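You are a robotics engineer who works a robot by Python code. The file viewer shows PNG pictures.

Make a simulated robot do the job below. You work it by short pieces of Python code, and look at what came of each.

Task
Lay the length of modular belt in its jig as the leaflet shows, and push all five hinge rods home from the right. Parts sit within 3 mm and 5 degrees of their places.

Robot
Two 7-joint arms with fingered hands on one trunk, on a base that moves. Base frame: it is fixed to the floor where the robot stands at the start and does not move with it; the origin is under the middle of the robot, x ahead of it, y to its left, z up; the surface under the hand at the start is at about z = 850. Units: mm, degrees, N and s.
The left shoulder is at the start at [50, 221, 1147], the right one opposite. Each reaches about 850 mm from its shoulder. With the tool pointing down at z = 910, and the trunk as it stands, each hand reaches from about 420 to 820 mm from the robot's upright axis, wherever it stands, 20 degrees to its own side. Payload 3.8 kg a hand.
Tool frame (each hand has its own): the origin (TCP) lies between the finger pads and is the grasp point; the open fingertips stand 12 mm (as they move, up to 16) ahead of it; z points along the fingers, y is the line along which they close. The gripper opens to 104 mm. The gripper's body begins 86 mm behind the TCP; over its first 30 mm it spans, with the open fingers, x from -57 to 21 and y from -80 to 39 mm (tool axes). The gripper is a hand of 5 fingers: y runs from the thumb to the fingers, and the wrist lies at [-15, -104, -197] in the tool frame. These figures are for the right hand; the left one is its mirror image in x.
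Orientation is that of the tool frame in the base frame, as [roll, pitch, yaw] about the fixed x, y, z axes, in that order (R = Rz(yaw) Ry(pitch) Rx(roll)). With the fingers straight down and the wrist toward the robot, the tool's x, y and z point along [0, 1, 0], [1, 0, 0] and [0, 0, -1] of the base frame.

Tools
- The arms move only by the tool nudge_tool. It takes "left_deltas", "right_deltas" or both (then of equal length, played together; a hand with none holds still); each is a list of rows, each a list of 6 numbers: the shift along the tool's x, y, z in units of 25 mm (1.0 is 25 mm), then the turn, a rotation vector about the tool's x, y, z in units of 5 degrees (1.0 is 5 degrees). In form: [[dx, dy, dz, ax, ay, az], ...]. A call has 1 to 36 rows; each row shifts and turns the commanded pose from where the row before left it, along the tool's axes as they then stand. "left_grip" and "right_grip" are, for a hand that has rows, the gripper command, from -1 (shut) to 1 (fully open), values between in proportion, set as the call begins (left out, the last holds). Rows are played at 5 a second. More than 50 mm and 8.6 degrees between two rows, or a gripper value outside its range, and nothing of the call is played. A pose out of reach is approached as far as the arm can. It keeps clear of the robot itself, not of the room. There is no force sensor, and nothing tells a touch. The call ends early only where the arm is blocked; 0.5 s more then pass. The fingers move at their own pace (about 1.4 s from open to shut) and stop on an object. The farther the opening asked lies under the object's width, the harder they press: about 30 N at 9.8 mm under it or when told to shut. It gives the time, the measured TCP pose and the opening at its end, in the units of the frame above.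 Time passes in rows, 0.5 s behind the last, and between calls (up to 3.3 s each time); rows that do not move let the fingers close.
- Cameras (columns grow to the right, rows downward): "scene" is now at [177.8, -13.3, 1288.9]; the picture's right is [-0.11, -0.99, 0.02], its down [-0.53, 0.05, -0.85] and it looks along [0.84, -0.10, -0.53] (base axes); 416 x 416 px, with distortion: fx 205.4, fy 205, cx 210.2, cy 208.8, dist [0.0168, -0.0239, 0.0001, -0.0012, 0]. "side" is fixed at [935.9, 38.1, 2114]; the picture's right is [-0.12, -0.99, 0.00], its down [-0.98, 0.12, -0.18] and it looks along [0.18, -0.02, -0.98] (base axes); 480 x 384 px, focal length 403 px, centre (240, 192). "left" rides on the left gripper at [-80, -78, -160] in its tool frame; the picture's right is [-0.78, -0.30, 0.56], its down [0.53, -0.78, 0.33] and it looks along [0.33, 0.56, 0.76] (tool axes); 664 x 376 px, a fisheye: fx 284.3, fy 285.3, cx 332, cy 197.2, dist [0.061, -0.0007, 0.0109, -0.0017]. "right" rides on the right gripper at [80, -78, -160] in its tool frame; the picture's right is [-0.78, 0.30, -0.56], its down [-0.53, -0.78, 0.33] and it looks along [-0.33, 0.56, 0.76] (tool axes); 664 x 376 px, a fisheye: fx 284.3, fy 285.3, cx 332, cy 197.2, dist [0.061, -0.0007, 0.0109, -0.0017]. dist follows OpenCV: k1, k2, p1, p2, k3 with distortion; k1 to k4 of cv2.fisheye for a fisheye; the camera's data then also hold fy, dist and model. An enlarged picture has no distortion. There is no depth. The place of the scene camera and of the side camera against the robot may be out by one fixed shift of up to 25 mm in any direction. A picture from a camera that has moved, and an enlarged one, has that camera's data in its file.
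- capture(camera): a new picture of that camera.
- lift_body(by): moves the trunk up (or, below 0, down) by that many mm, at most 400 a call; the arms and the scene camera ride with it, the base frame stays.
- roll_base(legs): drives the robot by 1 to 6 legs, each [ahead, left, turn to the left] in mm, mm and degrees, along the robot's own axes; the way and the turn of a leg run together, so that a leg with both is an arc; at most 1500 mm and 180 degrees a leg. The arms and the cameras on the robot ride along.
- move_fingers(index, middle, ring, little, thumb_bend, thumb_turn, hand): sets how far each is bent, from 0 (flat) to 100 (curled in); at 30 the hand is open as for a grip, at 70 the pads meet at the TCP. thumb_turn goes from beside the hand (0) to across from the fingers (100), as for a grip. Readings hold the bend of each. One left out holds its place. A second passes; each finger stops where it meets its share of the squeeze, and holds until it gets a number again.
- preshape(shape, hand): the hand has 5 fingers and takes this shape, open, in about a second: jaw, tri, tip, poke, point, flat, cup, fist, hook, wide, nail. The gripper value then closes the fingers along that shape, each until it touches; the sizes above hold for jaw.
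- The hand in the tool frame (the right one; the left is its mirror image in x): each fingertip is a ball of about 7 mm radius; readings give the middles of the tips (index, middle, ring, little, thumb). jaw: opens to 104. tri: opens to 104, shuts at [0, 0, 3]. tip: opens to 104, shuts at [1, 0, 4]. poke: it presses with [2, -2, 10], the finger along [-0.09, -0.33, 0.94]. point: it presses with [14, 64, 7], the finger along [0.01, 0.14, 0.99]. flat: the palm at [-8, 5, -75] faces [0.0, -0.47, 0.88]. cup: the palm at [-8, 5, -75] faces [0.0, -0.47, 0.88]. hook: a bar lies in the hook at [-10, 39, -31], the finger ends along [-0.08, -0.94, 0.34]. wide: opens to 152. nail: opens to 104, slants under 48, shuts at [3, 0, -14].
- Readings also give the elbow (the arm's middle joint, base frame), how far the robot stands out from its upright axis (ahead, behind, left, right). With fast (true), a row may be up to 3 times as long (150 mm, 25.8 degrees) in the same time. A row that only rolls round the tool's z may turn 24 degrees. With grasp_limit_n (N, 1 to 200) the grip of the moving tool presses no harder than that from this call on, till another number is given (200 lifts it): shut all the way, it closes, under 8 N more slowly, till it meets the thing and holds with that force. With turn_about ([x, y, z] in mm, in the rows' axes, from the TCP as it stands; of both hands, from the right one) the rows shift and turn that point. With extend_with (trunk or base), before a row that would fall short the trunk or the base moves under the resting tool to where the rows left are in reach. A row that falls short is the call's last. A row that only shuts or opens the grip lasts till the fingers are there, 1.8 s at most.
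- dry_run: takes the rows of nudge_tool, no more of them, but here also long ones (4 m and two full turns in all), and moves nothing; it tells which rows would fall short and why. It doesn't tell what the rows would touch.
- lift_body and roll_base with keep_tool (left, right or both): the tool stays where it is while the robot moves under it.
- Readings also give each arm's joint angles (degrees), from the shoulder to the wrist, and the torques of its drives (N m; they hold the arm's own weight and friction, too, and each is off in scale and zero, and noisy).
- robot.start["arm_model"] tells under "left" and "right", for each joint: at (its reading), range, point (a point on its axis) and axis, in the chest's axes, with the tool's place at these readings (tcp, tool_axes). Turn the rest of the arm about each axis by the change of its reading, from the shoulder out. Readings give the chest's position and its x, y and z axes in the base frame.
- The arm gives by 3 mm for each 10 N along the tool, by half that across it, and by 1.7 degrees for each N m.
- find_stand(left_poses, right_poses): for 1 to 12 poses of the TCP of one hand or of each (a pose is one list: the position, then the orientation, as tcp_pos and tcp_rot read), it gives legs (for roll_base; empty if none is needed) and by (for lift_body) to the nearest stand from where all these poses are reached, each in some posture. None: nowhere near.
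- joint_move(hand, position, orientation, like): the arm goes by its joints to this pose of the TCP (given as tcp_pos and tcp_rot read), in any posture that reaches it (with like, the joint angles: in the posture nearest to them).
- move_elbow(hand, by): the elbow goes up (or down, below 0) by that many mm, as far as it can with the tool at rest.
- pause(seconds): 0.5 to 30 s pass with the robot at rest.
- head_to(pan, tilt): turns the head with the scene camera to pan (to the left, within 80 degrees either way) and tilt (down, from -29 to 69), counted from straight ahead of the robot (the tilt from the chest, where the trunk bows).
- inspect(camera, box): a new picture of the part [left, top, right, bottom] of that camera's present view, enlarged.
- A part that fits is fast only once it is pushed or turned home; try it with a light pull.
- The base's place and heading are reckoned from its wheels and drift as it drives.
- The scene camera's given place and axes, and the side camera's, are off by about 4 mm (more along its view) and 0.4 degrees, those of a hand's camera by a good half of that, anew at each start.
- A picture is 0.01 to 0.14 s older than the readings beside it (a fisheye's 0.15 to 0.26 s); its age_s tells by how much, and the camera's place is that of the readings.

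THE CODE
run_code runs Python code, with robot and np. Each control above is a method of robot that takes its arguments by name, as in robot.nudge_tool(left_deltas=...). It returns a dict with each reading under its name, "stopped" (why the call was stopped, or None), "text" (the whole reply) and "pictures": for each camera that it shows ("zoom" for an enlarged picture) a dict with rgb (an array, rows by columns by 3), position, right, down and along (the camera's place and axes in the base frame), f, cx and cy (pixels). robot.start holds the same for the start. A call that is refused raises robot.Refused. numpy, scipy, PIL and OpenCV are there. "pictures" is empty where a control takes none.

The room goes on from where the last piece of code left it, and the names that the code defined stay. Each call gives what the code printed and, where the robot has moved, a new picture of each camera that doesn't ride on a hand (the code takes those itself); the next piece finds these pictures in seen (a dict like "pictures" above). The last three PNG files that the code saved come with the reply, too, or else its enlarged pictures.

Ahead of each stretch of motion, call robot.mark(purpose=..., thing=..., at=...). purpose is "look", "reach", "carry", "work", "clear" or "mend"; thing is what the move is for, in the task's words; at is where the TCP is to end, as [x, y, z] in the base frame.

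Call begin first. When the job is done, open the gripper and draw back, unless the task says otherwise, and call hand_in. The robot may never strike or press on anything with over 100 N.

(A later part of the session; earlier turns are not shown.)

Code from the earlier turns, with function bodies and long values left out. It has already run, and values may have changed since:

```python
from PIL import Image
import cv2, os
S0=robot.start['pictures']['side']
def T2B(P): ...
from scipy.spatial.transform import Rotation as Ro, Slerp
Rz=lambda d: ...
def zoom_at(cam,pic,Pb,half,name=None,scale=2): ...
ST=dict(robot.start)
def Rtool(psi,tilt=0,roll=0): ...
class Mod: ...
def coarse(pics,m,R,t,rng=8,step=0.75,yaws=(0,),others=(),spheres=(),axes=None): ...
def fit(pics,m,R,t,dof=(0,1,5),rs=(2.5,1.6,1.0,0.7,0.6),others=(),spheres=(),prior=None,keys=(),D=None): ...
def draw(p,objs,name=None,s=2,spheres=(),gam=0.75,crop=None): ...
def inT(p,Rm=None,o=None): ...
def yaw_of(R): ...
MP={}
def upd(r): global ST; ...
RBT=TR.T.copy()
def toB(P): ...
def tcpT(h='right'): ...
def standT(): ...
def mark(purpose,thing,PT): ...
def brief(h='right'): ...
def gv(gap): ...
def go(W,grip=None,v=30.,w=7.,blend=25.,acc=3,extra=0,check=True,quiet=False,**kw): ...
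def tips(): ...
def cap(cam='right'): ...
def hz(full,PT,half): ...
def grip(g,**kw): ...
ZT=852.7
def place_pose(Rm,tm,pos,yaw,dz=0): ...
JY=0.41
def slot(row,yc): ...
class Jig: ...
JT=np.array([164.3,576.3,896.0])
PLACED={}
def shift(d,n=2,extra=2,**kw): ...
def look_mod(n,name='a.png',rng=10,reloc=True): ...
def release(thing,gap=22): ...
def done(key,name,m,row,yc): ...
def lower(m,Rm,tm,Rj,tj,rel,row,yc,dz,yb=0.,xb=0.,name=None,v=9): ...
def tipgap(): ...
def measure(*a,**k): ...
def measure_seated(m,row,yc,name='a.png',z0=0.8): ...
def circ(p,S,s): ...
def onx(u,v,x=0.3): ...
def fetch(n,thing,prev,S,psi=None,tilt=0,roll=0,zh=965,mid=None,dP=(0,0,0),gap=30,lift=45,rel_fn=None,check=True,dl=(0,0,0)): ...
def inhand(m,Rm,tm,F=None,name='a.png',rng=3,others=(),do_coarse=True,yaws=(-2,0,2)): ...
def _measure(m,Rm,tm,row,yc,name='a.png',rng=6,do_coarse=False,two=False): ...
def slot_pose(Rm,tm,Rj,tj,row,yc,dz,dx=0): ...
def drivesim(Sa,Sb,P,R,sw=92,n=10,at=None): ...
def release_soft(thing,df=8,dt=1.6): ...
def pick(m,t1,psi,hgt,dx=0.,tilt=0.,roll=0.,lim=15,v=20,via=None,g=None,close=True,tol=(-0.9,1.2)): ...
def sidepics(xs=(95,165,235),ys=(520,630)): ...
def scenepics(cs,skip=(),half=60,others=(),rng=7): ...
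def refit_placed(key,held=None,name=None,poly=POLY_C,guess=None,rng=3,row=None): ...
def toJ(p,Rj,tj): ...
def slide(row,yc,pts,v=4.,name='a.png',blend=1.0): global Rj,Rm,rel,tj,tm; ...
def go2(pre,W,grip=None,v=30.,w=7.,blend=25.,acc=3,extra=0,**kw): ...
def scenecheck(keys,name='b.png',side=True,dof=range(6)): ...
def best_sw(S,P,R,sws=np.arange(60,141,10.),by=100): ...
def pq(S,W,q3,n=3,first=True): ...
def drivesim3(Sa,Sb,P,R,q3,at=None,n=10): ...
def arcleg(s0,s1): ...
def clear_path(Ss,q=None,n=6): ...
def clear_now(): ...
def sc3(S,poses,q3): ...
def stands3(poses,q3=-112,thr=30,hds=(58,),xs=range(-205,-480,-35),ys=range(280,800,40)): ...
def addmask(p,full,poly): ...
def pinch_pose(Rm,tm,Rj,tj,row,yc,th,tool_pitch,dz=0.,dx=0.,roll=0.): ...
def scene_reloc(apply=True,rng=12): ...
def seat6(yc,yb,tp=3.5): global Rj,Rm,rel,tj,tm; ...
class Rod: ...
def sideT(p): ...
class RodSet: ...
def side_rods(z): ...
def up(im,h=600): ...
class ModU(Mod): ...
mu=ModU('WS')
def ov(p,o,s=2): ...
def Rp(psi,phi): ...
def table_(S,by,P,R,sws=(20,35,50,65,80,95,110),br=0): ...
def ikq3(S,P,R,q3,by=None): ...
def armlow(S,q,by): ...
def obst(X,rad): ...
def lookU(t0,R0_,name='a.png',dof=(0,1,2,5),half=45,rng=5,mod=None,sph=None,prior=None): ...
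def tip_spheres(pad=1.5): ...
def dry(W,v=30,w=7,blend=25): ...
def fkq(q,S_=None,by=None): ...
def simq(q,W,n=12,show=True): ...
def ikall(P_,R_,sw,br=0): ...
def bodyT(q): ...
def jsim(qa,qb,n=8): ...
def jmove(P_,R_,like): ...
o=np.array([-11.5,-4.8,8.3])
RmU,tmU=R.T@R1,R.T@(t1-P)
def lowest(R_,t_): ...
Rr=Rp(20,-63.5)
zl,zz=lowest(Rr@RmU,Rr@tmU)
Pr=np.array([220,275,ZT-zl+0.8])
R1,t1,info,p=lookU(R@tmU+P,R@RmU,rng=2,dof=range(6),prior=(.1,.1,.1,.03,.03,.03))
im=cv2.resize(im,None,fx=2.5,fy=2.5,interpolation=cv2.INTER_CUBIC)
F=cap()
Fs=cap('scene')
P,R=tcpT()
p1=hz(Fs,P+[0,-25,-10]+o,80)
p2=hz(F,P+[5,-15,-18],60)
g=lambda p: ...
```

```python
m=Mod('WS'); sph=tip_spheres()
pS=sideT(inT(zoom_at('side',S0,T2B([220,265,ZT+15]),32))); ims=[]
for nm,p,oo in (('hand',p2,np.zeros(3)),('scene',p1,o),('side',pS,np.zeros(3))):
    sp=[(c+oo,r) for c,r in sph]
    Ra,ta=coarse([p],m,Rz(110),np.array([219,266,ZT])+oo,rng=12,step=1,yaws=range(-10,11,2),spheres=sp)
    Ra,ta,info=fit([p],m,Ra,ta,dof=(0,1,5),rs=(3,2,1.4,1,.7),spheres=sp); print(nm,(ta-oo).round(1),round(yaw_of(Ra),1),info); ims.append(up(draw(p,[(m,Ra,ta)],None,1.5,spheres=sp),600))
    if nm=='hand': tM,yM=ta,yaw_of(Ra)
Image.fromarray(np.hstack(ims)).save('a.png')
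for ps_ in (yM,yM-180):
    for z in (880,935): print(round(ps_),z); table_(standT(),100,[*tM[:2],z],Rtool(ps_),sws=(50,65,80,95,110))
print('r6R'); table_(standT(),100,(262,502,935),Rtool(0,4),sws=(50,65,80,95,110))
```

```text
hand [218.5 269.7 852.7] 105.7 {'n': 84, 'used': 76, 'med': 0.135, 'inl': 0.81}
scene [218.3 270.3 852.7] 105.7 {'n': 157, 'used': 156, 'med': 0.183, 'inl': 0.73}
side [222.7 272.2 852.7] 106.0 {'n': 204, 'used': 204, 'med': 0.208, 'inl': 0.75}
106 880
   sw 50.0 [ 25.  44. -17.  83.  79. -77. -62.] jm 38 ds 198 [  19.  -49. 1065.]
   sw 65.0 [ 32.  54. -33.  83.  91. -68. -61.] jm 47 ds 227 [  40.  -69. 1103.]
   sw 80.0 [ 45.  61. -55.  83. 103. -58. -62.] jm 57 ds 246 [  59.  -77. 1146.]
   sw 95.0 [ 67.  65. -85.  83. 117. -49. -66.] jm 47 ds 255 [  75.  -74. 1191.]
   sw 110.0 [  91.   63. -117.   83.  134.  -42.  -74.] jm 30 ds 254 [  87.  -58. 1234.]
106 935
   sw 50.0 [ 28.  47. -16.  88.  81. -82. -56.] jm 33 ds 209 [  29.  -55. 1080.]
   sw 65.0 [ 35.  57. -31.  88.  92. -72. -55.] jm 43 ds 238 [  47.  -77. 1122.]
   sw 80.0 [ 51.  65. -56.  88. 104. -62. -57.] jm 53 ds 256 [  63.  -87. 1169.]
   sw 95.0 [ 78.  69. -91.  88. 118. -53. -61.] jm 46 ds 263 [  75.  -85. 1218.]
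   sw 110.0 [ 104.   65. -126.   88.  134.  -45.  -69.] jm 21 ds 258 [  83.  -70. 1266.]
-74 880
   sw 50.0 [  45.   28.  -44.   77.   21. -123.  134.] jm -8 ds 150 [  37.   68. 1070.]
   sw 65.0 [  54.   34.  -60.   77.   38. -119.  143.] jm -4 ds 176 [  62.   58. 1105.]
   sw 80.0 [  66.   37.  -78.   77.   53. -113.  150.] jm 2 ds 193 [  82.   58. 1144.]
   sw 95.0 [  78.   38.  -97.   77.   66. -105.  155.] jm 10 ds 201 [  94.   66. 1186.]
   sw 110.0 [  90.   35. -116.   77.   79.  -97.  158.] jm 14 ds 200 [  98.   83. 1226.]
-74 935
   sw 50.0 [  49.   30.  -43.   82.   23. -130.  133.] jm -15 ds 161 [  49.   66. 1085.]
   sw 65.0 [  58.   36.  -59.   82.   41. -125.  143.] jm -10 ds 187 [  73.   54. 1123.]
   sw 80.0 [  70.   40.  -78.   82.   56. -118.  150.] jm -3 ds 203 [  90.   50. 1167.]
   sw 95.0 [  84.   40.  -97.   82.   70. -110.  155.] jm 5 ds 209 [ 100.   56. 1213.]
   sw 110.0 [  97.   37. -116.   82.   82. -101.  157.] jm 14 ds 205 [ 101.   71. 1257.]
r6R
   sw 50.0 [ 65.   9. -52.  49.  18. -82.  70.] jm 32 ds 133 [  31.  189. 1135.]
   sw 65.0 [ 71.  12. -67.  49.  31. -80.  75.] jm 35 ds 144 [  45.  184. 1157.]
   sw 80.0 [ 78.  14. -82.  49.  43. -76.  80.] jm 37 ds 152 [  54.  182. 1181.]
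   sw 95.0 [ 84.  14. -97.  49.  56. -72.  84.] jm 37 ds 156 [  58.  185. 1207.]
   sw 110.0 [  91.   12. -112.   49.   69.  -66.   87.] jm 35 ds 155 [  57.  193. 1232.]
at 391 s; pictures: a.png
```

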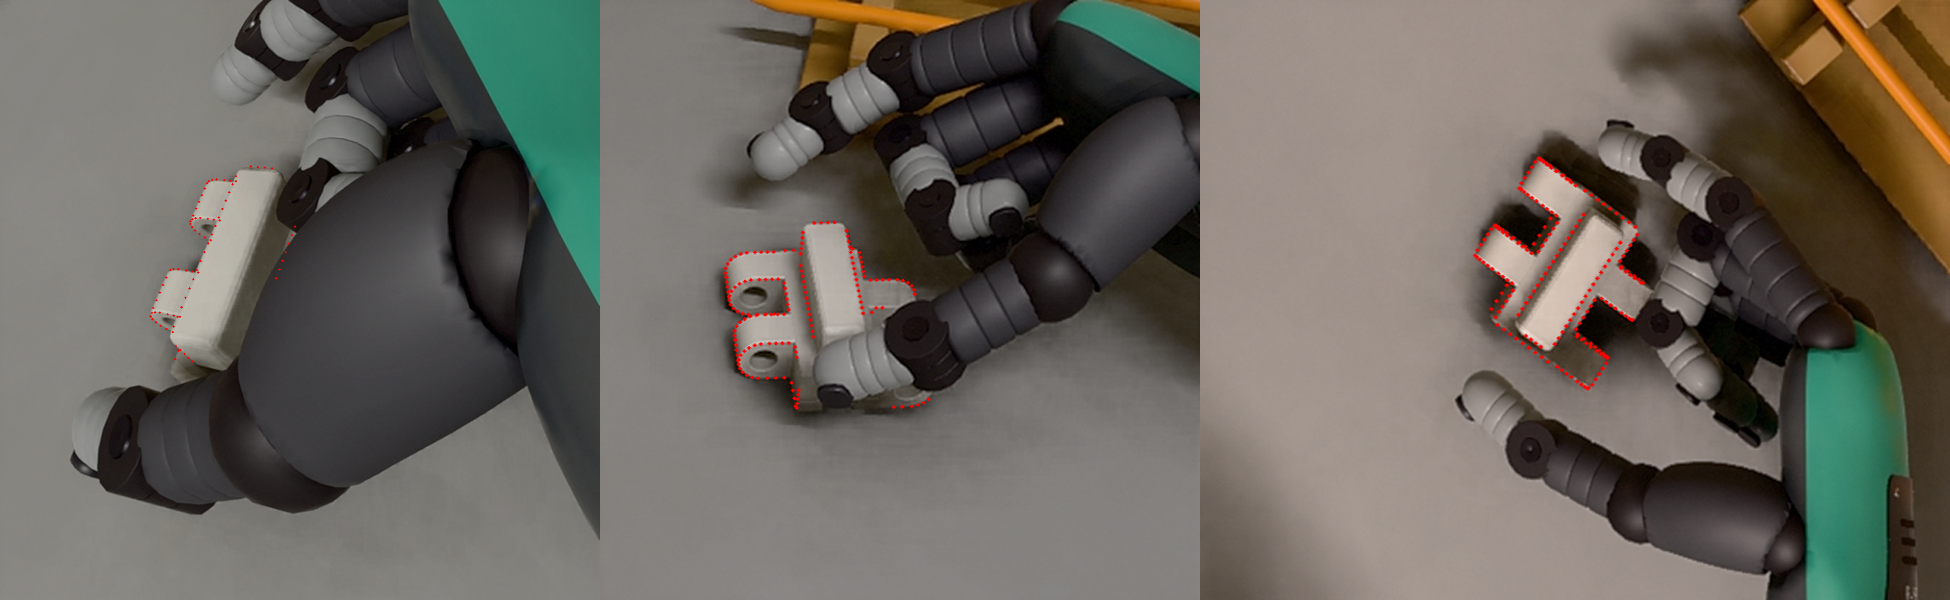

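```python
mark('clear','short white belt module',(218,276,985))
r=upd(robot.lift_body(by=100)); print(r.get('stopped')); BY=100; brief()
r=upd(robot.preshape(shape='tri',hand='right'))
qa=np.array(ST['right_joint angles']); Ph=np.array([218.4,270,945.]); Rh=Rtool(105.7); qb=ikall(Ph,Rh,98); print(qb.round(0)); jsim(qa,qb)
```

```text
None
t 393.2 tcpT [219.6 275.1 986.1] ypr [20.1 -0.  63.3] gap 71.6 q [-8.0, 37.5, 13.7, 105.1, 85.0, -44.3, 24.1] elbT [ -86. -120. 1028.]
[ 85.  68. -99.  88. 121. -52. -62.]
   [219. 274. 984.] toolz [-0.31  0.84 -0.45] E [ -87. -118. 1027.] hand [107.  94. 232.] arm [146. 187. 363.]
   [181. 343. 997.] toolz [-0.44  0.73 -0.52] E [ -45.  -96. 1036.] hand [129. 125. 166.] arm [143. 194. 316.]
   [ 146.  386. 1002.] toolz [-0.5   0.6  -0.63] E [  -7.  -77. 1055.] hand [146. 154. 123.] arm [148. 208. 277.]
   [122. 406. 996.] toolz [-0.49  0.46 -0.74] E [  24.  -63. 1081.] hand [154. 181. 100.] arm [167. 220. 253.]
   [115. 406. 984.] toolz [-0.42  0.33 -0.84] E [  49.  -56. 1112.] hand [153. 192.  90.] arm [195. 227. 242.]
   [125. 390. 969.] toolz [-0.32  0.22 -0.92] E [  66.  -54. 1145.] hand [145. 186.  89.] arm [226. 229. 243.]
   [149. 360. 956.] toolz [-0.21  0.13 -0.97] E [  76.  -59. 1178.] hand [138. 167. 100.] arm [238. 227. 256.]
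   [182. 319. 948.] toolz [-0.1   0.05 -0.99] E [  79.  -69. 1208.] hand [135. 143. 126.] arm [244. 225. 279.]
   [218. 270. 945.] toolz [ 0.  0. -1.] E [  77.  -84. 1233.] hand [135. 127. 165.] arm [251. 225. 306.]
at 394 s; pictures: scene, side
```

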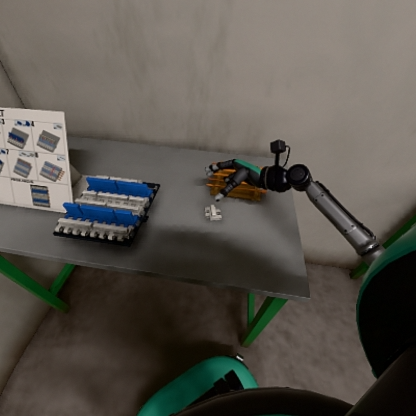

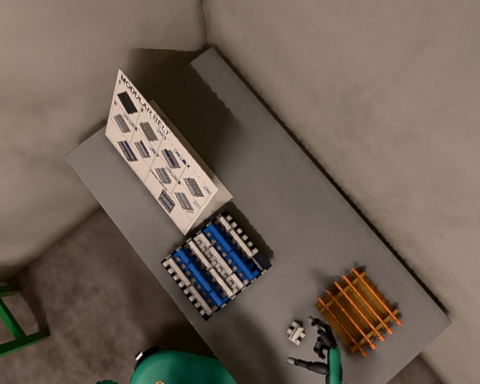

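```python
q=simq(qa,[(Ph,Rh),((218,270,880),Rh),((218,270,935),Rh),((262,420,965),Rtool(20)),((266,502,955),Rtool(0,4)),((260,502,922),Rtool(0,4)),((260,502,975),Rtool(0,4)),((476,163,930),Rtool(0)),((476,163,882),Rtool(0)),((476,163,915),Rtool(0)),((240,300,906),Rtool(0)),((240,446,906),Rtool(0)),((442,163,900),Rtool(0)),((202,446,906),Rtool(0)),((341,163,900),Rtool(0)),((88,300,906),Rtool(0)),((88,446,906),Rtool(0))])
```

```text
[218. 270. 945.] [ 30.  48. -18.  88.  82. -81. -55.] E [  33.  -58. 1089.] max step 10 min|q6| 48 max q2 48
   [218. 270. 880.] [ 26.  45. -20.  82.  80. -75. -62.] E [  21.  -52. 1072.] max step 1 min|q6| 75 max q2 48
   [218. 270. 935.] [ 29.  48. -18.  87.  82. -80. -56.] E [  31.  -58. 1086.] max step 0 min|q6| 76 max q2 48
   [262. 420. 965.] [ 45.  22. -32.  83.  13. -84.  44.] E [  28.   87. 1069.] max step 9 min|q6| 69 max q2 47
   [266. 502. 955.] [ 62.   2. -35.  47.   2. -84.  62.] E [  11.  203. 1129.] max step 5 min|q6| 84 max q2 21
   [260. 502. 922.] [ 60.   2. -36.  46.   1. -81.  63.] E [   4.  202. 1118.] max step 0 min|q6| 81 max q2 2
   [260. 502. 975.] [ 63.   3. -35.  51.   3. -87.  61.] E [  13.  202. 1130.] max step 1 min|q6| 81 max q2 3
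   [476. 163. 930.] [ 51.  38. -18.  49.  21. -62.  30.] E [  68.   20. 1120.] max step 6 min|q6| 62 max q2 38
   [476. 163. 882.] [ 51.  35. -19.  41.  20. -55.  30.] E [  65.   33. 1113.] max step 1 min|q6| 55 max q2 38
   [476. 163. 915.] [ 51.  37. -18.  47.  21. -60.  30.] E [  67.   23. 1117.] max step 1 min|q6| 55 max q2 37
   [240. 300. 906.] [ 25.  33. -25. 101.   6. -90.  62.] E [  -5.   -5. 1033.] max step 9 min|q6| 64 max q2 39
   [240. 446. 906.] [ 45.  12. -36.  72.  -2. -87.  66.] E [   1.  134. 1059.] max step 3 min|q6| 87 max q2 31
   [442. 163. 900.] [ 40.  41. -18.  61.  22. -64.  36.] E [  49.  -10. 1093.] max step 4 min|q6| 64 max q2 41
   [202. 446. 906.] [ 42.  12. -38.  79.  -3. -92.  68.] E [  -9.  125. 1045.] max step 6 min|q6| 67 max q2 40
   [341. 163. 900.] [ 17.  48. -11.  93.  22. -74.  51.] E [   4.  -84. 1070.] max step 4 min|q6| 74 max q2 48
   [ 88. 300. 906.] [  13.   31.  -35.  124.   -4. -105.   74.] E [ -49.  -28. 1006.] max step 4 min|q6| 76 max q2 48
   [ 88. 446. 906.] [  33.    9.  -44.   96.  -10. -104.   75.] E [ -46.  115. 1014.] max step 3 min|q6| 104 max q2 29
at 394 s; pictures: none, as the robot has not moved
```

```python
mark('reach','short white belt module',(218.4,270,879))
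go([(Ph,Rh)],grip=gv(28),v=25,w=8,acc=3,extra=2)
MP['WS2']=(np.array([218.4,270.,ZT]),105.7)
m,t1,psi,info=look_mod('WS2',reloc=False,rng=5); print(t1,psi)
```

```text
t 397.8 tcpT [219.1 269.4 944.8] ypr [105.9  -0.    0.1] gap 26.9 q [29.5, 47.5, -17.1, 87.9, 81.9, -81.6, -55.5] elbT [  33.  -54. 1086.]
WS2 offset [ 1.88  0.32 -1.01] yaw 0.15 {'n': 228, 'used': 227, 'med': 0.1, 'inl': 0.94}
[220.28 270.32 851.69] 105.84665054929626
at 398 s; pictures: scene, side, a.png
```

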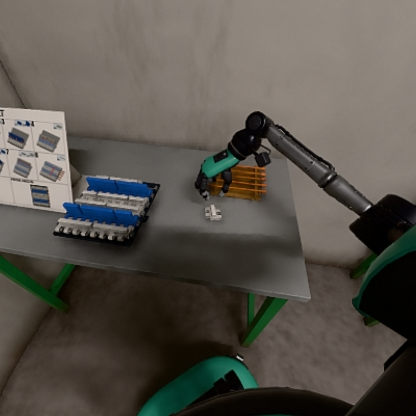

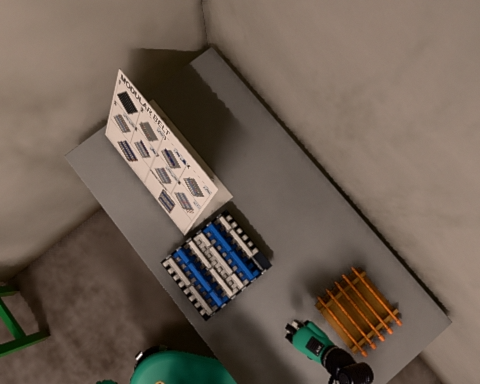

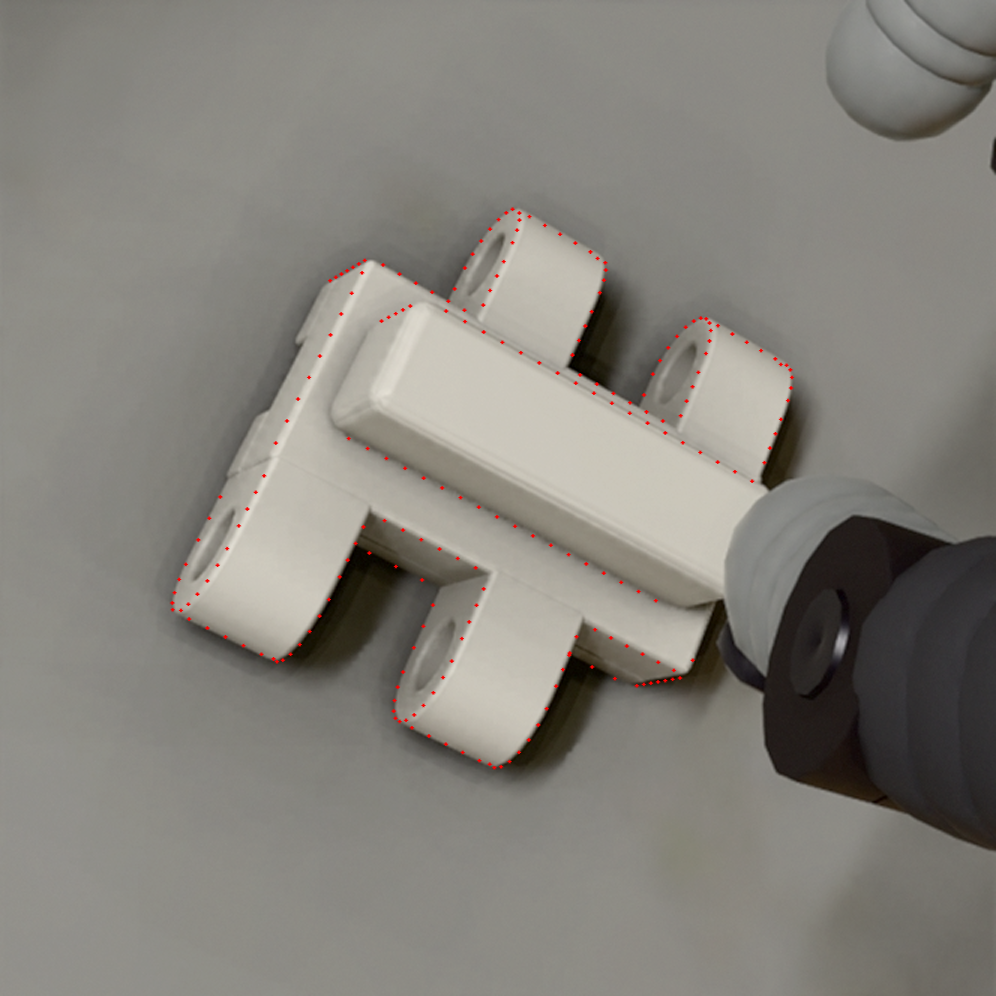

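```python
Rm,tm=pick(m,t1,psi,26.1,tilt=1,v=18,tol=(-0.7,0.8),lim=15)
Rm,tm,p=inhand(m,Rm,tm); RH=[]
print('tips in module frame',((np.array(ST['right_fingertips'])[[0,1,4]]-tm)@Rm).round(1))
```

```text
t 399.5 tcpT [220.2 271.8 877.4] ypr [105.8   0.9  -0.1] gap 26.9 q [27.3, 43.9, -19.8, 81.3, 78.7, -76.2, -61.7] elbT [  22.  -44. 1069.]
grasp error (across, along, up) [ 0.2 -1.6  0.7] kinematic -1.4 yaw -0.6 {'n': 153, 'used': 153, 'med': 0.089, 'inl': 0.99}
t 401.0 tcpT [221.  269.9 878.2] ypr [105.9   1.   -0.1] gap 26.9 q [27.1, 44.2, -19.6, 81.8, 78.8, -76.3, -61.5] elbT [  21.  -47. 1070.]
gap 8.2 [[8.3, 8.9, 4.3], [-8.2, 10.7, 3.3]] [0.3, -13.2, 2.1] [68.0, 67.0, 96.0, 97.0, 66.0, 100.0] t 402.3
in hand: t [ 0.67 -1.69 28.53] rot(world-ish ypr) [ 0.29 -1.16 -0.35] {'n': 165, 'used': 154, 'med': 0.084, 'inl': 0.9}
tips in module frame [[ 11.1   7.4  24.1]
 [ 12.8  -9.1  24.9]
 [-11.   -0.5  26.7]]
at 402 s; pictures: scene, side, a.png
```

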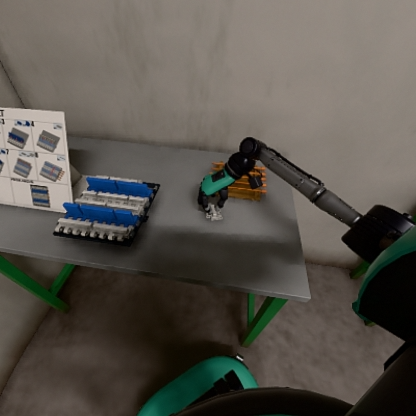

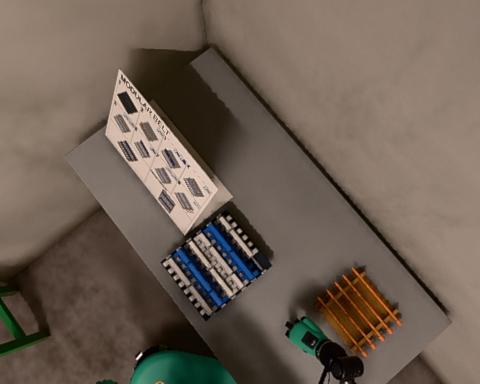

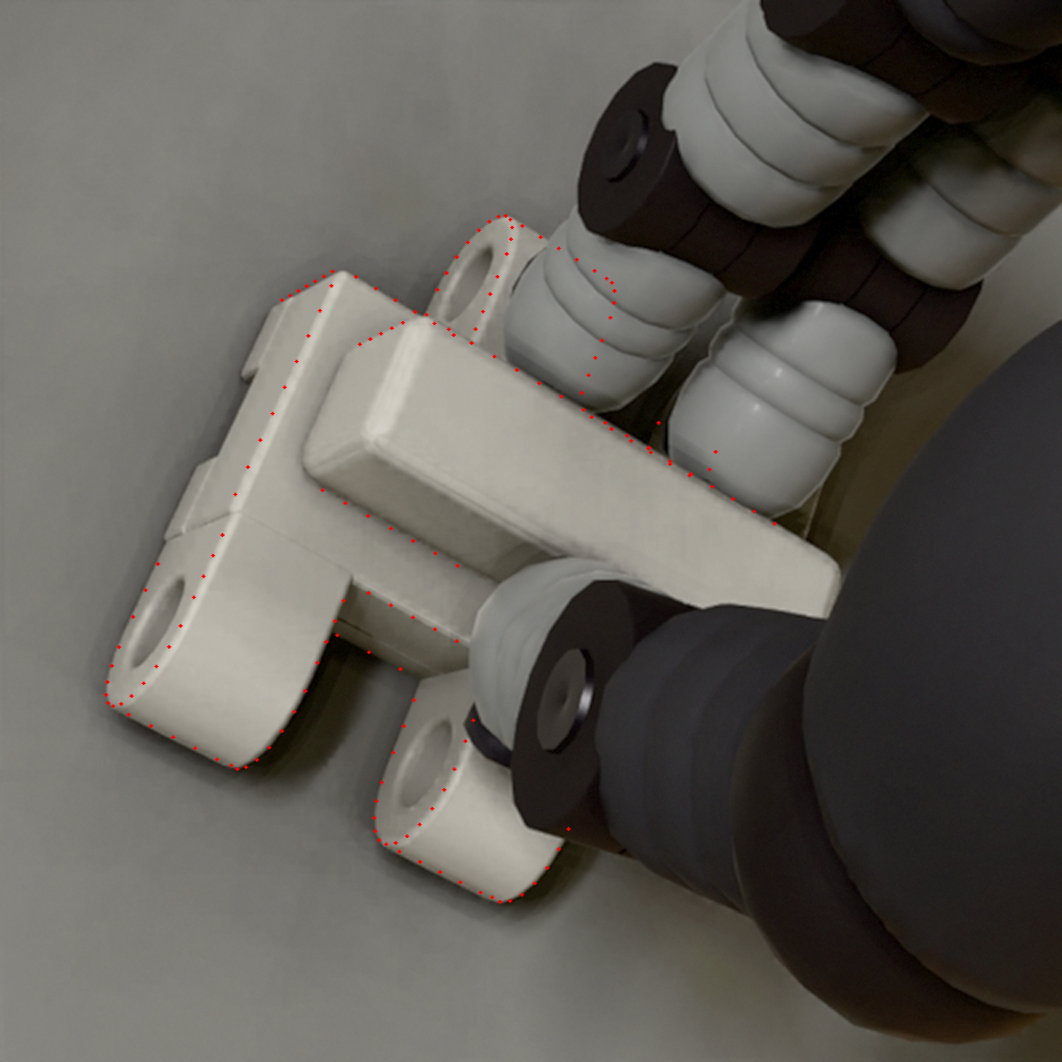

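```python
P,R=tcpT(); Rw,tw=R@Rm,R@tm+P
grip(gv(17))
shift(np.array([0,0,-1.9])+Rz(psi)@[-0.6,0,0],n=1,extra=1)
grip(-1,grasp_limit_n=15); P,R=tcpT(); print('tipgap',tipgap())
Rm,tm,p=inhand(m,R.T@Rw,R.T@(tw-P)); RH=[]
print('tips in module frame',((np.array(ST['right_fingertips'])[[0,1,4]]-tm)@Rm).round(1))
```

```text
gap 16.2 [[9.1, 15.1, 4.4], [-8.0, 14.8, 3.8]] [-0.4, -16.9, 3.6] [63.0, 64.0, 95.0, 96.0, 64.0, 100.0] t 403.5
t 404.0 tcpT [222.5 269.7 876.7] ypr [105.9   0.9  -0.1] gap 16.6 q [26.9, 44.1, -19.6, 81.5, 78.8, -76.1, -61.8] elbT [  22.  -50. 1072.]
gap 8.9 [[8.3, 9.4, 3.5], [-8.6, 10.7, 2.7]] [0.3, -12.2, 2.3] [68.0, 68.0, 96.0, 97.0, 66.0, 100.0] t 404.9
tipgap 22.25
in hand: t [ 0.52 -0.85 26.45] rot(world-ish ypr) [ 4.34 -0.83 -0.38] {'n': 152, 'used': 146, 'med': 0.075, 'inl': 0.93}
tips in module frame [[ 11.1   6.8  22.8]
 [ 11.2 -10.1  23.5]
 [-11.    0.5  24.3]]
at 405 s; pictures: scene, side, a.png
```

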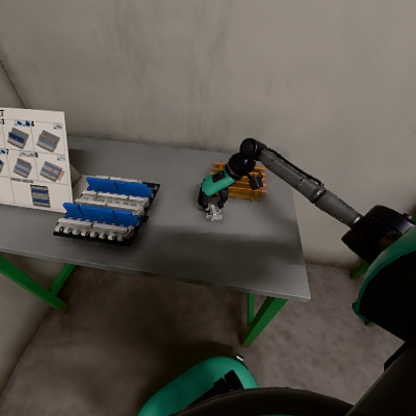

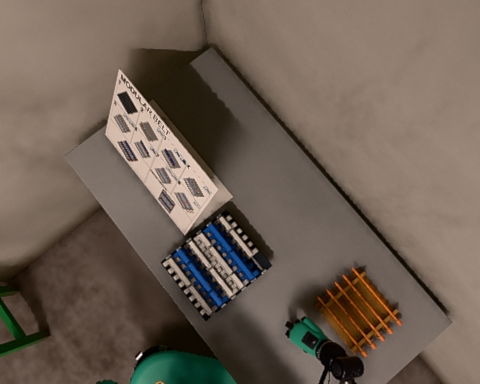

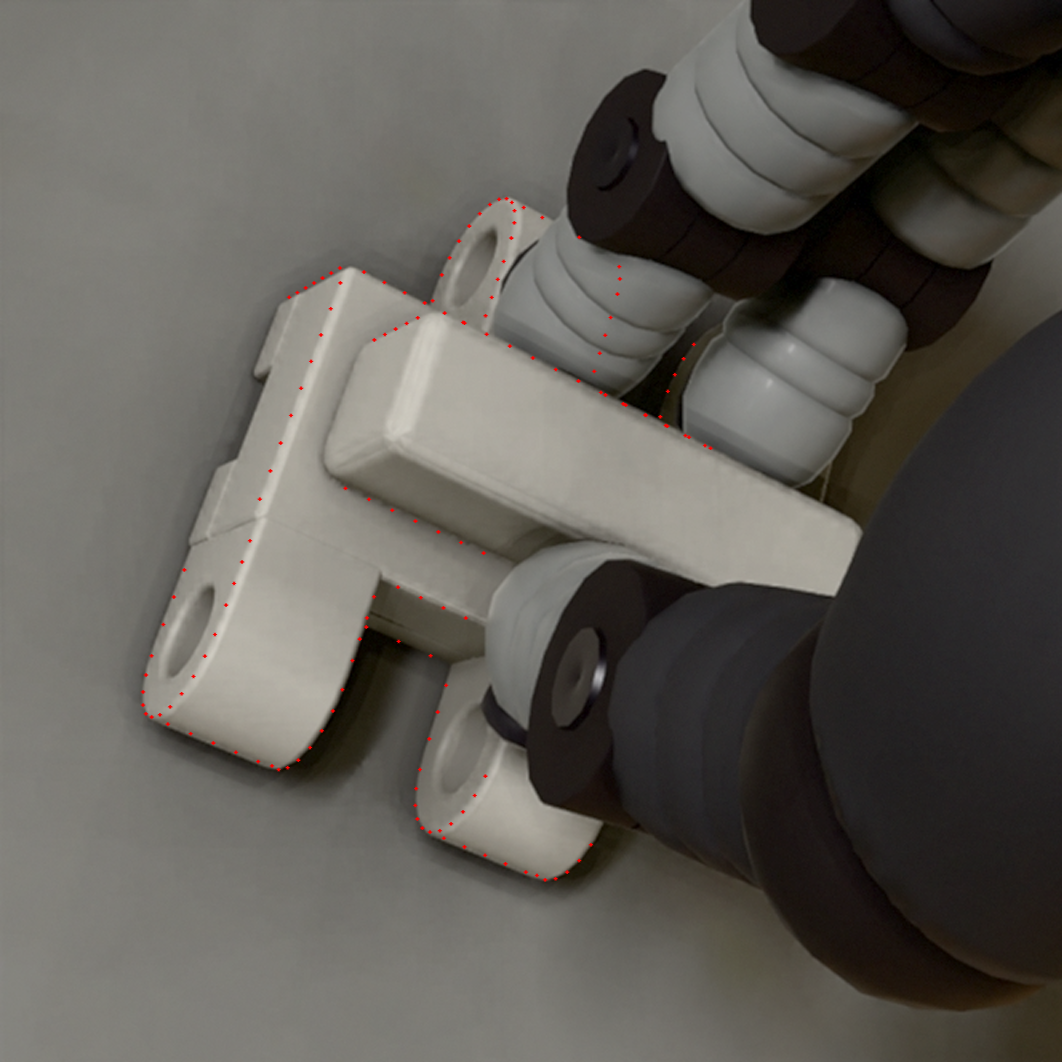

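```python
PB=4.0; P,R=tcpT()
Pp,Rp_=slot_pose(Rm,tm,Rz(JY),JT,6,-75-4,30,5)
mark('carry','short white module for row 6',place_pose(Rm,tm,slot(6,-75),JY)[0])
go([(P+[0,0,25],R),(np.array([262,385,958.]),Rtool(35,2)),(Pp+[10,-22,10],Rp_),(Pp,Rp_)],v=28,w=8,blend=18,extra=3); clear_now()
Rm,tm,Rj,tj,rel=measure(m,Rm,tm,6,-75,rng=7,do_coarse=True,two=True)
```

```text
t 409.5 tcpT [266.7 498.2 952.3] ypr [-3.9  4.8  0. ] gap 8.4 q [62.4, 1.0, -33.1, 45.4, 0.0, -85.2, 64.2] elbT [   8.  210. 1131.]
now: leaflet 117 (pt 20) wall 316 swivel 30
in hand: t [ 0.91 -0.56 25.16] rot(world-ish ypr) [1.31 1.96 0.16] {'n': 129, 'used': 124, 'med': 0.093, 'inl': 0.94}
  two views: moved [ 0.34 -0.19  0.44] 0.75 {'n': 259, 'used': 255, 'med': 0.167, 'inl': 0.78}
jig [ 0.66 -1.86 -0.39] [-0.15 -0.03  0.06] {'n': 4374, 'used': 4167, 'med': 0.192, 'inl': 0.71} 
  module-slot [ 4.4  -0.06 32.09] ypr [-2.55  5.25 -0.18]
at 410 s; pictures: scene, side, a.png
```

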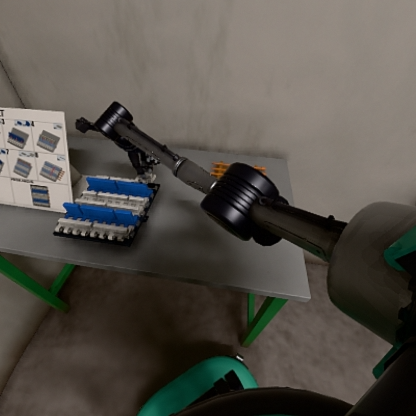

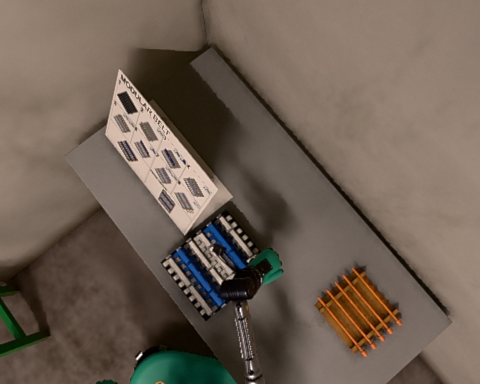

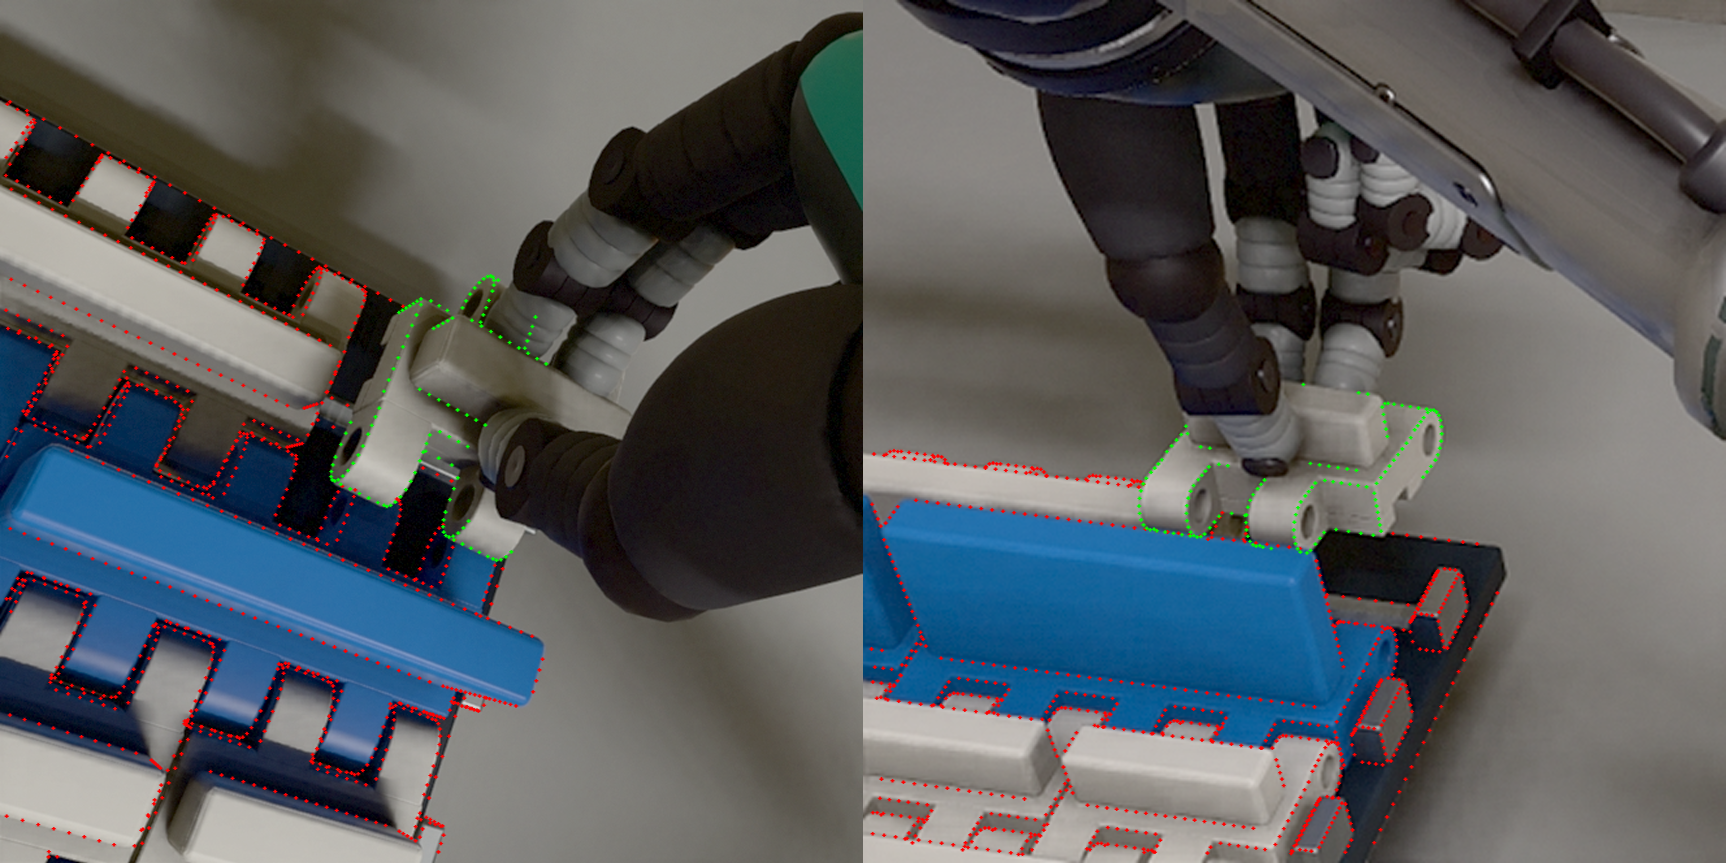

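```python
Rm,tm,Rj,tj,rel=lower(m,Rm,tm,Rj,tj,rel,6,-75,17,yb=0.2,xb=0.,name='a.png')
print(PLACED['r5R'][2],PLACED['r6M'][2]); print([ (np.round(a,1),np.round(b,1)) for a,b in Jig().prims()[0] if a[0]>70])
```

```text
t 411.0 tcpT [261.4 501.  938.2] ypr [-1.6  3.5  0.3] gap 8.4 q [59.4, 1.9, -34.0, 48.6, -0.7, -83.6, 64.0] elbT [   6.  203. 1115.]
in hand: t [ 0.8  -0.45 25.73] rot(world-ish ypr) [1.1  2.26 0.4 ] {'n': 131, 'used': 126, 'med': 0.09, 'inl': 0.91}
  two views: moved [-0.15  0.22  1.29] 0.75 {'n': 195, 'used': 194, 'med': 0.145, 'inl': 0.79}
jig [-0.24  1.01  0.94] [0.11 0.21 0.15] {'n': 4005, 'used': 3820, 'med': 0.2, 'inl': 0.71} 
  module-slot [-0.27 -0.26 17.49] ypr [-0.55  4.61 -0.06]
[ 56.86 -49.92   0.6 ] [95.89  0.98  0.6 ]
[(array([  92.8, -100.8,    0. ]), array([ 97.7, 100.8,   3.5])), (array([  87.2, -108.3,    0. ]), array([ 103.3, -103.3,   11.2])), (array([  87.2, -108.3,    0. ]), array([ 103.3, -100.8,    7.3])), (array([ 87.2, 103.3,   0. ]), array([103.3, 108.3,  11.2])), (array([ 87.2, 100.8,   0. ]), array([103.3, 108.3,   7.3]))]
at 411 s; pictures: scene, side, a.png
```

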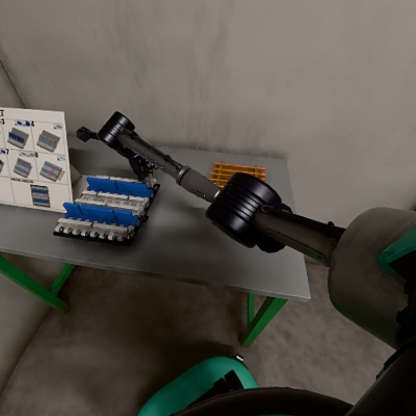

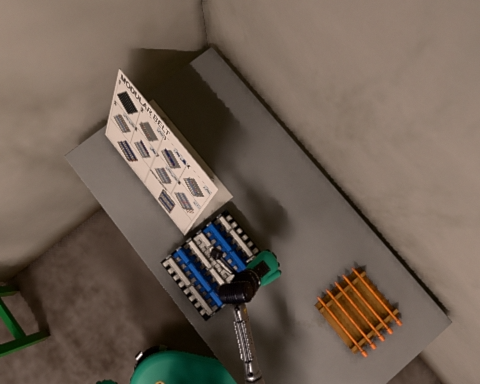

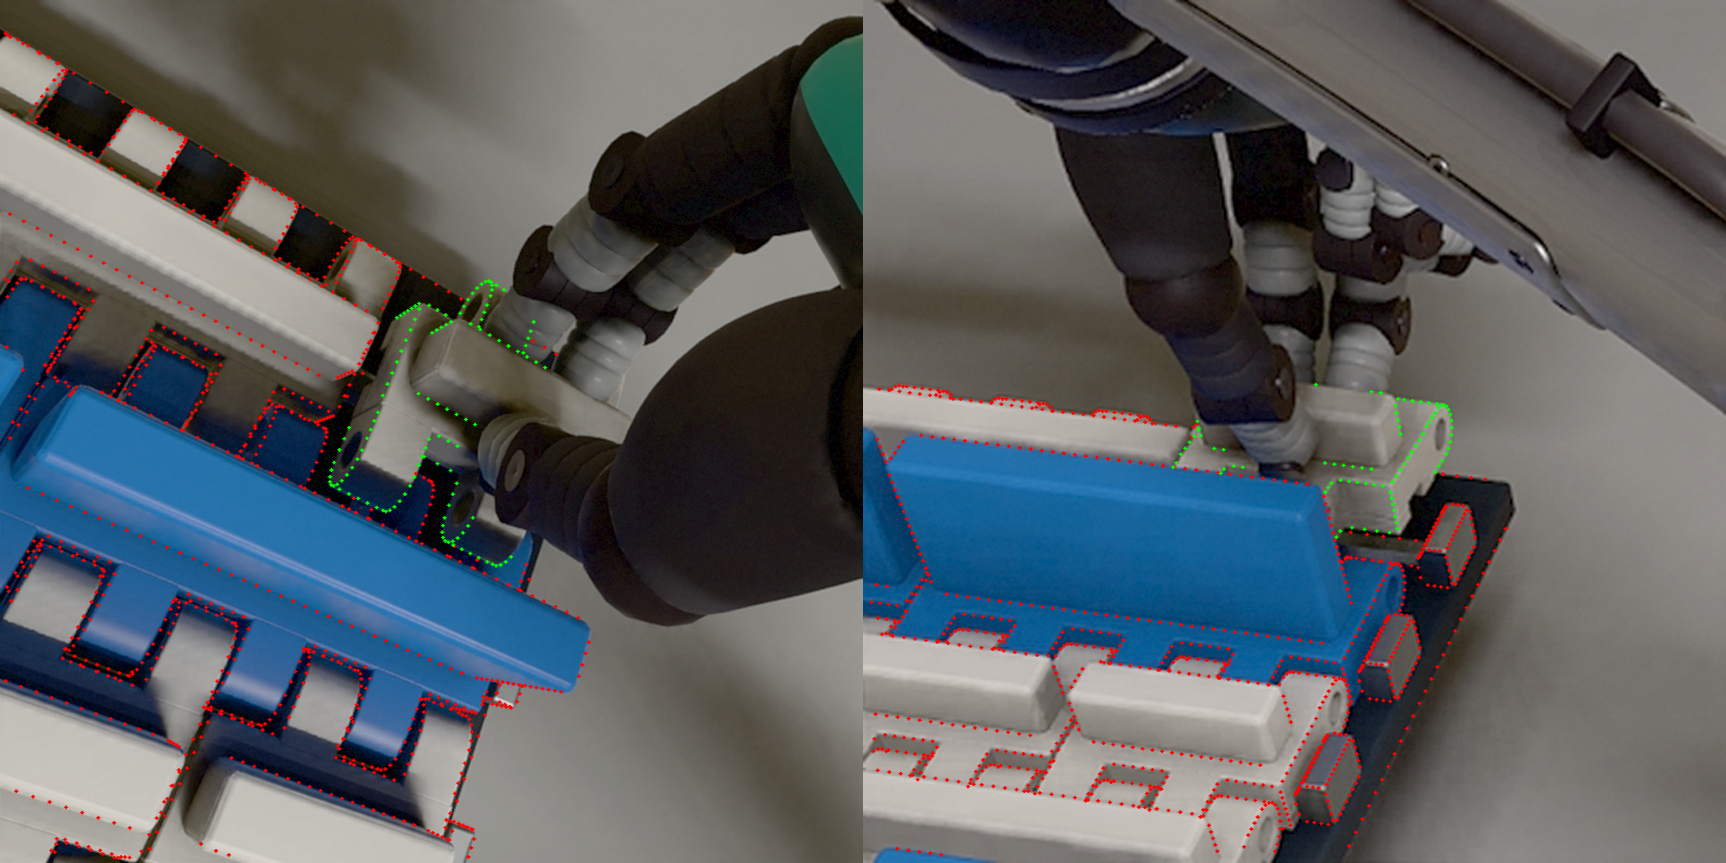

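```python
seat6(-75,0.2)
```

```text
t 412.9 tcpT [261.5 502.  922.8] ypr [-0.7  3.3  0.4] gap 8.4 q [58.6, 1.5, -34.3, 47.0, -1.1, -81.1, 64.2] elbT [   8.  201. 1114.]
in hand: t [ 0.48  0.46 25.18] rot(world-ish ypr) [ 1.16 -0.19 -0.91] {'n': 87, 'used': 77, 'med': 0.103, 'inl': 0.85}
  two views: moved [-0.27  0.33  0.29] 0.75 {'n': 122, 'used': 120, 'med': 0.116, 'inl': 0.82}
jig [0.63 0.5  0.67] [0.21 0.18 0.21] {'n': 3841, 'used': 3630, 'med': 0.199, 'inl': 0.69} 
  module-slot [-0.17  0.89  1.81] ypr [-0.05  2.94  0.02]
at 413 s; pictures: scene, side, a.png
```

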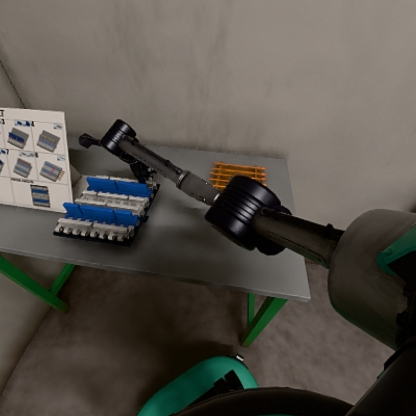

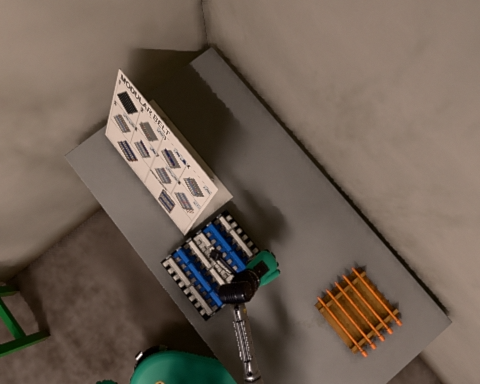

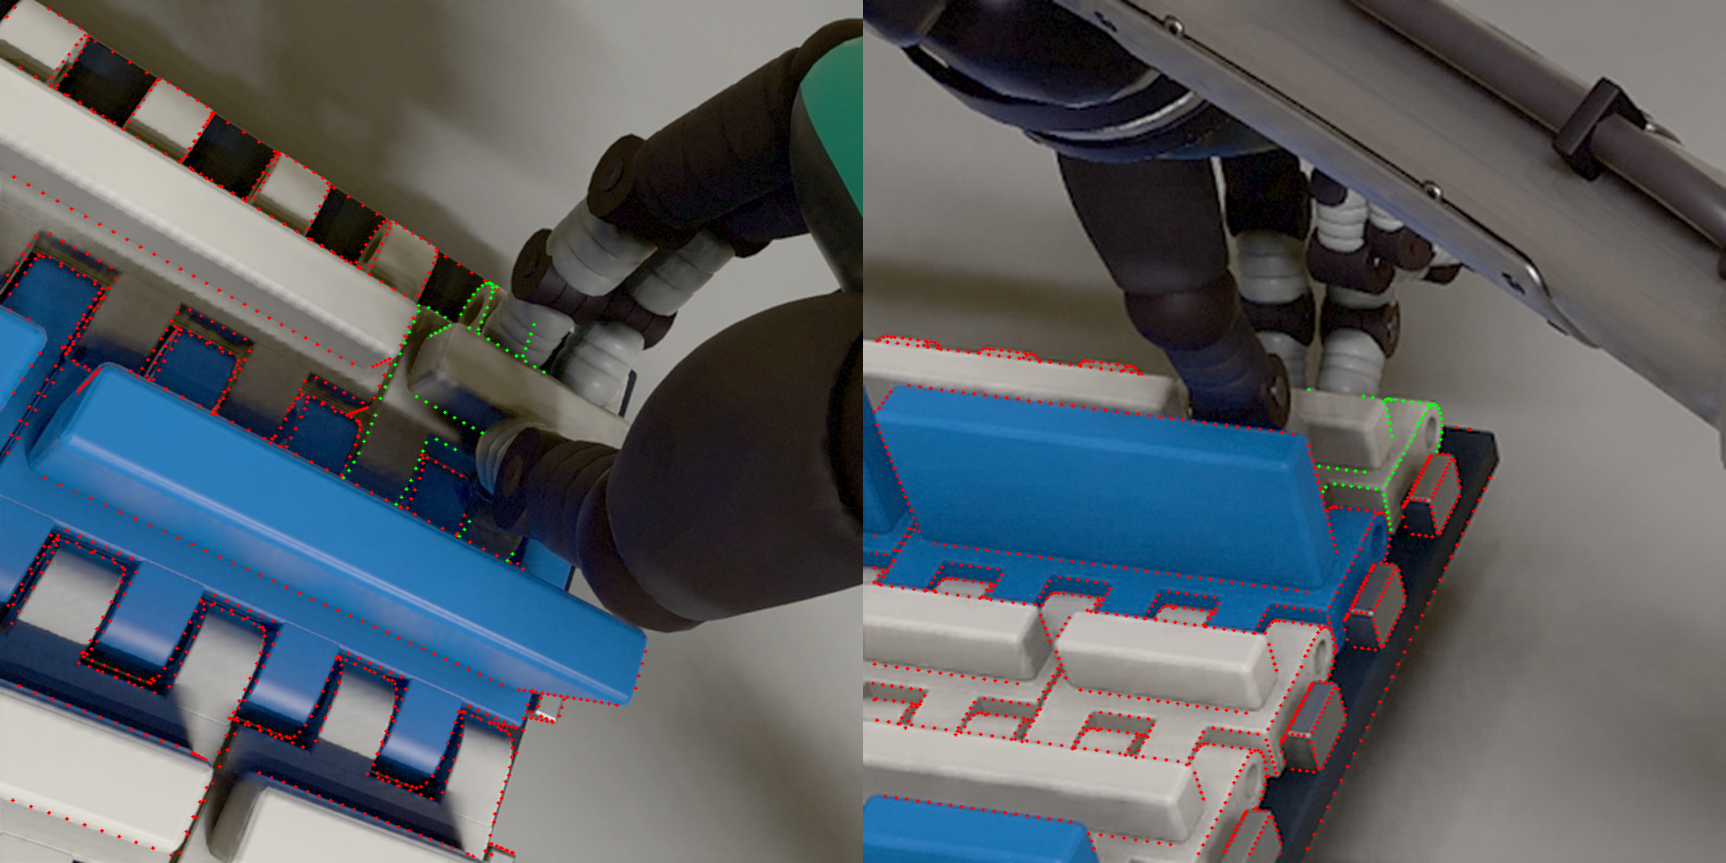

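```python
done('r6R','WS2',m,6,-75); PB=0.
release('short white module',gap=18.5)
Rr,tr,inf,Rj,tj=refit_placed('r6R',None,'a.png',rng=1.5)
print('tips in slot frame',((tips()-tj)@Rj-[95.25,-75,0])[[0,1,4]].round(1))
scenecheck(['r6R','r5R'],name='b.png',side=False)
```

```text
gap 19.4 [[7.6, 15.7, 3.7], [-8.4, 15.3, 2.7]] [0.4, -16.5, 2.5] [64.0, 64.0, 100.0, 100.0, 62.0, 100.0] t 414.2
r6R [ 0.73  0.43 -0.54] [-0.   0.3 -0.1] {'n': 88, 'used': 85, 'med': 0.104, 'inl': 0.83} jig [-0.2  0.   1. ] 0.69
tips in slot frame [[ 16.6   7.5  21.1]
 [ 16.   -8.5  22.1]
 [-15.5   0.8  24.2]]
scene-jig [-12.8  -4.6   8.3] {'n': 6173, 'used': 6041, 'med': 0.227, 'inl': 0.66}
r6R [ 1.    0.62 -0.87] [ 1.9  0.3 -2. ] 0.62
r5R [-0.1   0.15  1.63] [ 0.2 -3.1  0.2] 0.84
at 414 s; pictures: scene, side, a.png, b.png
```

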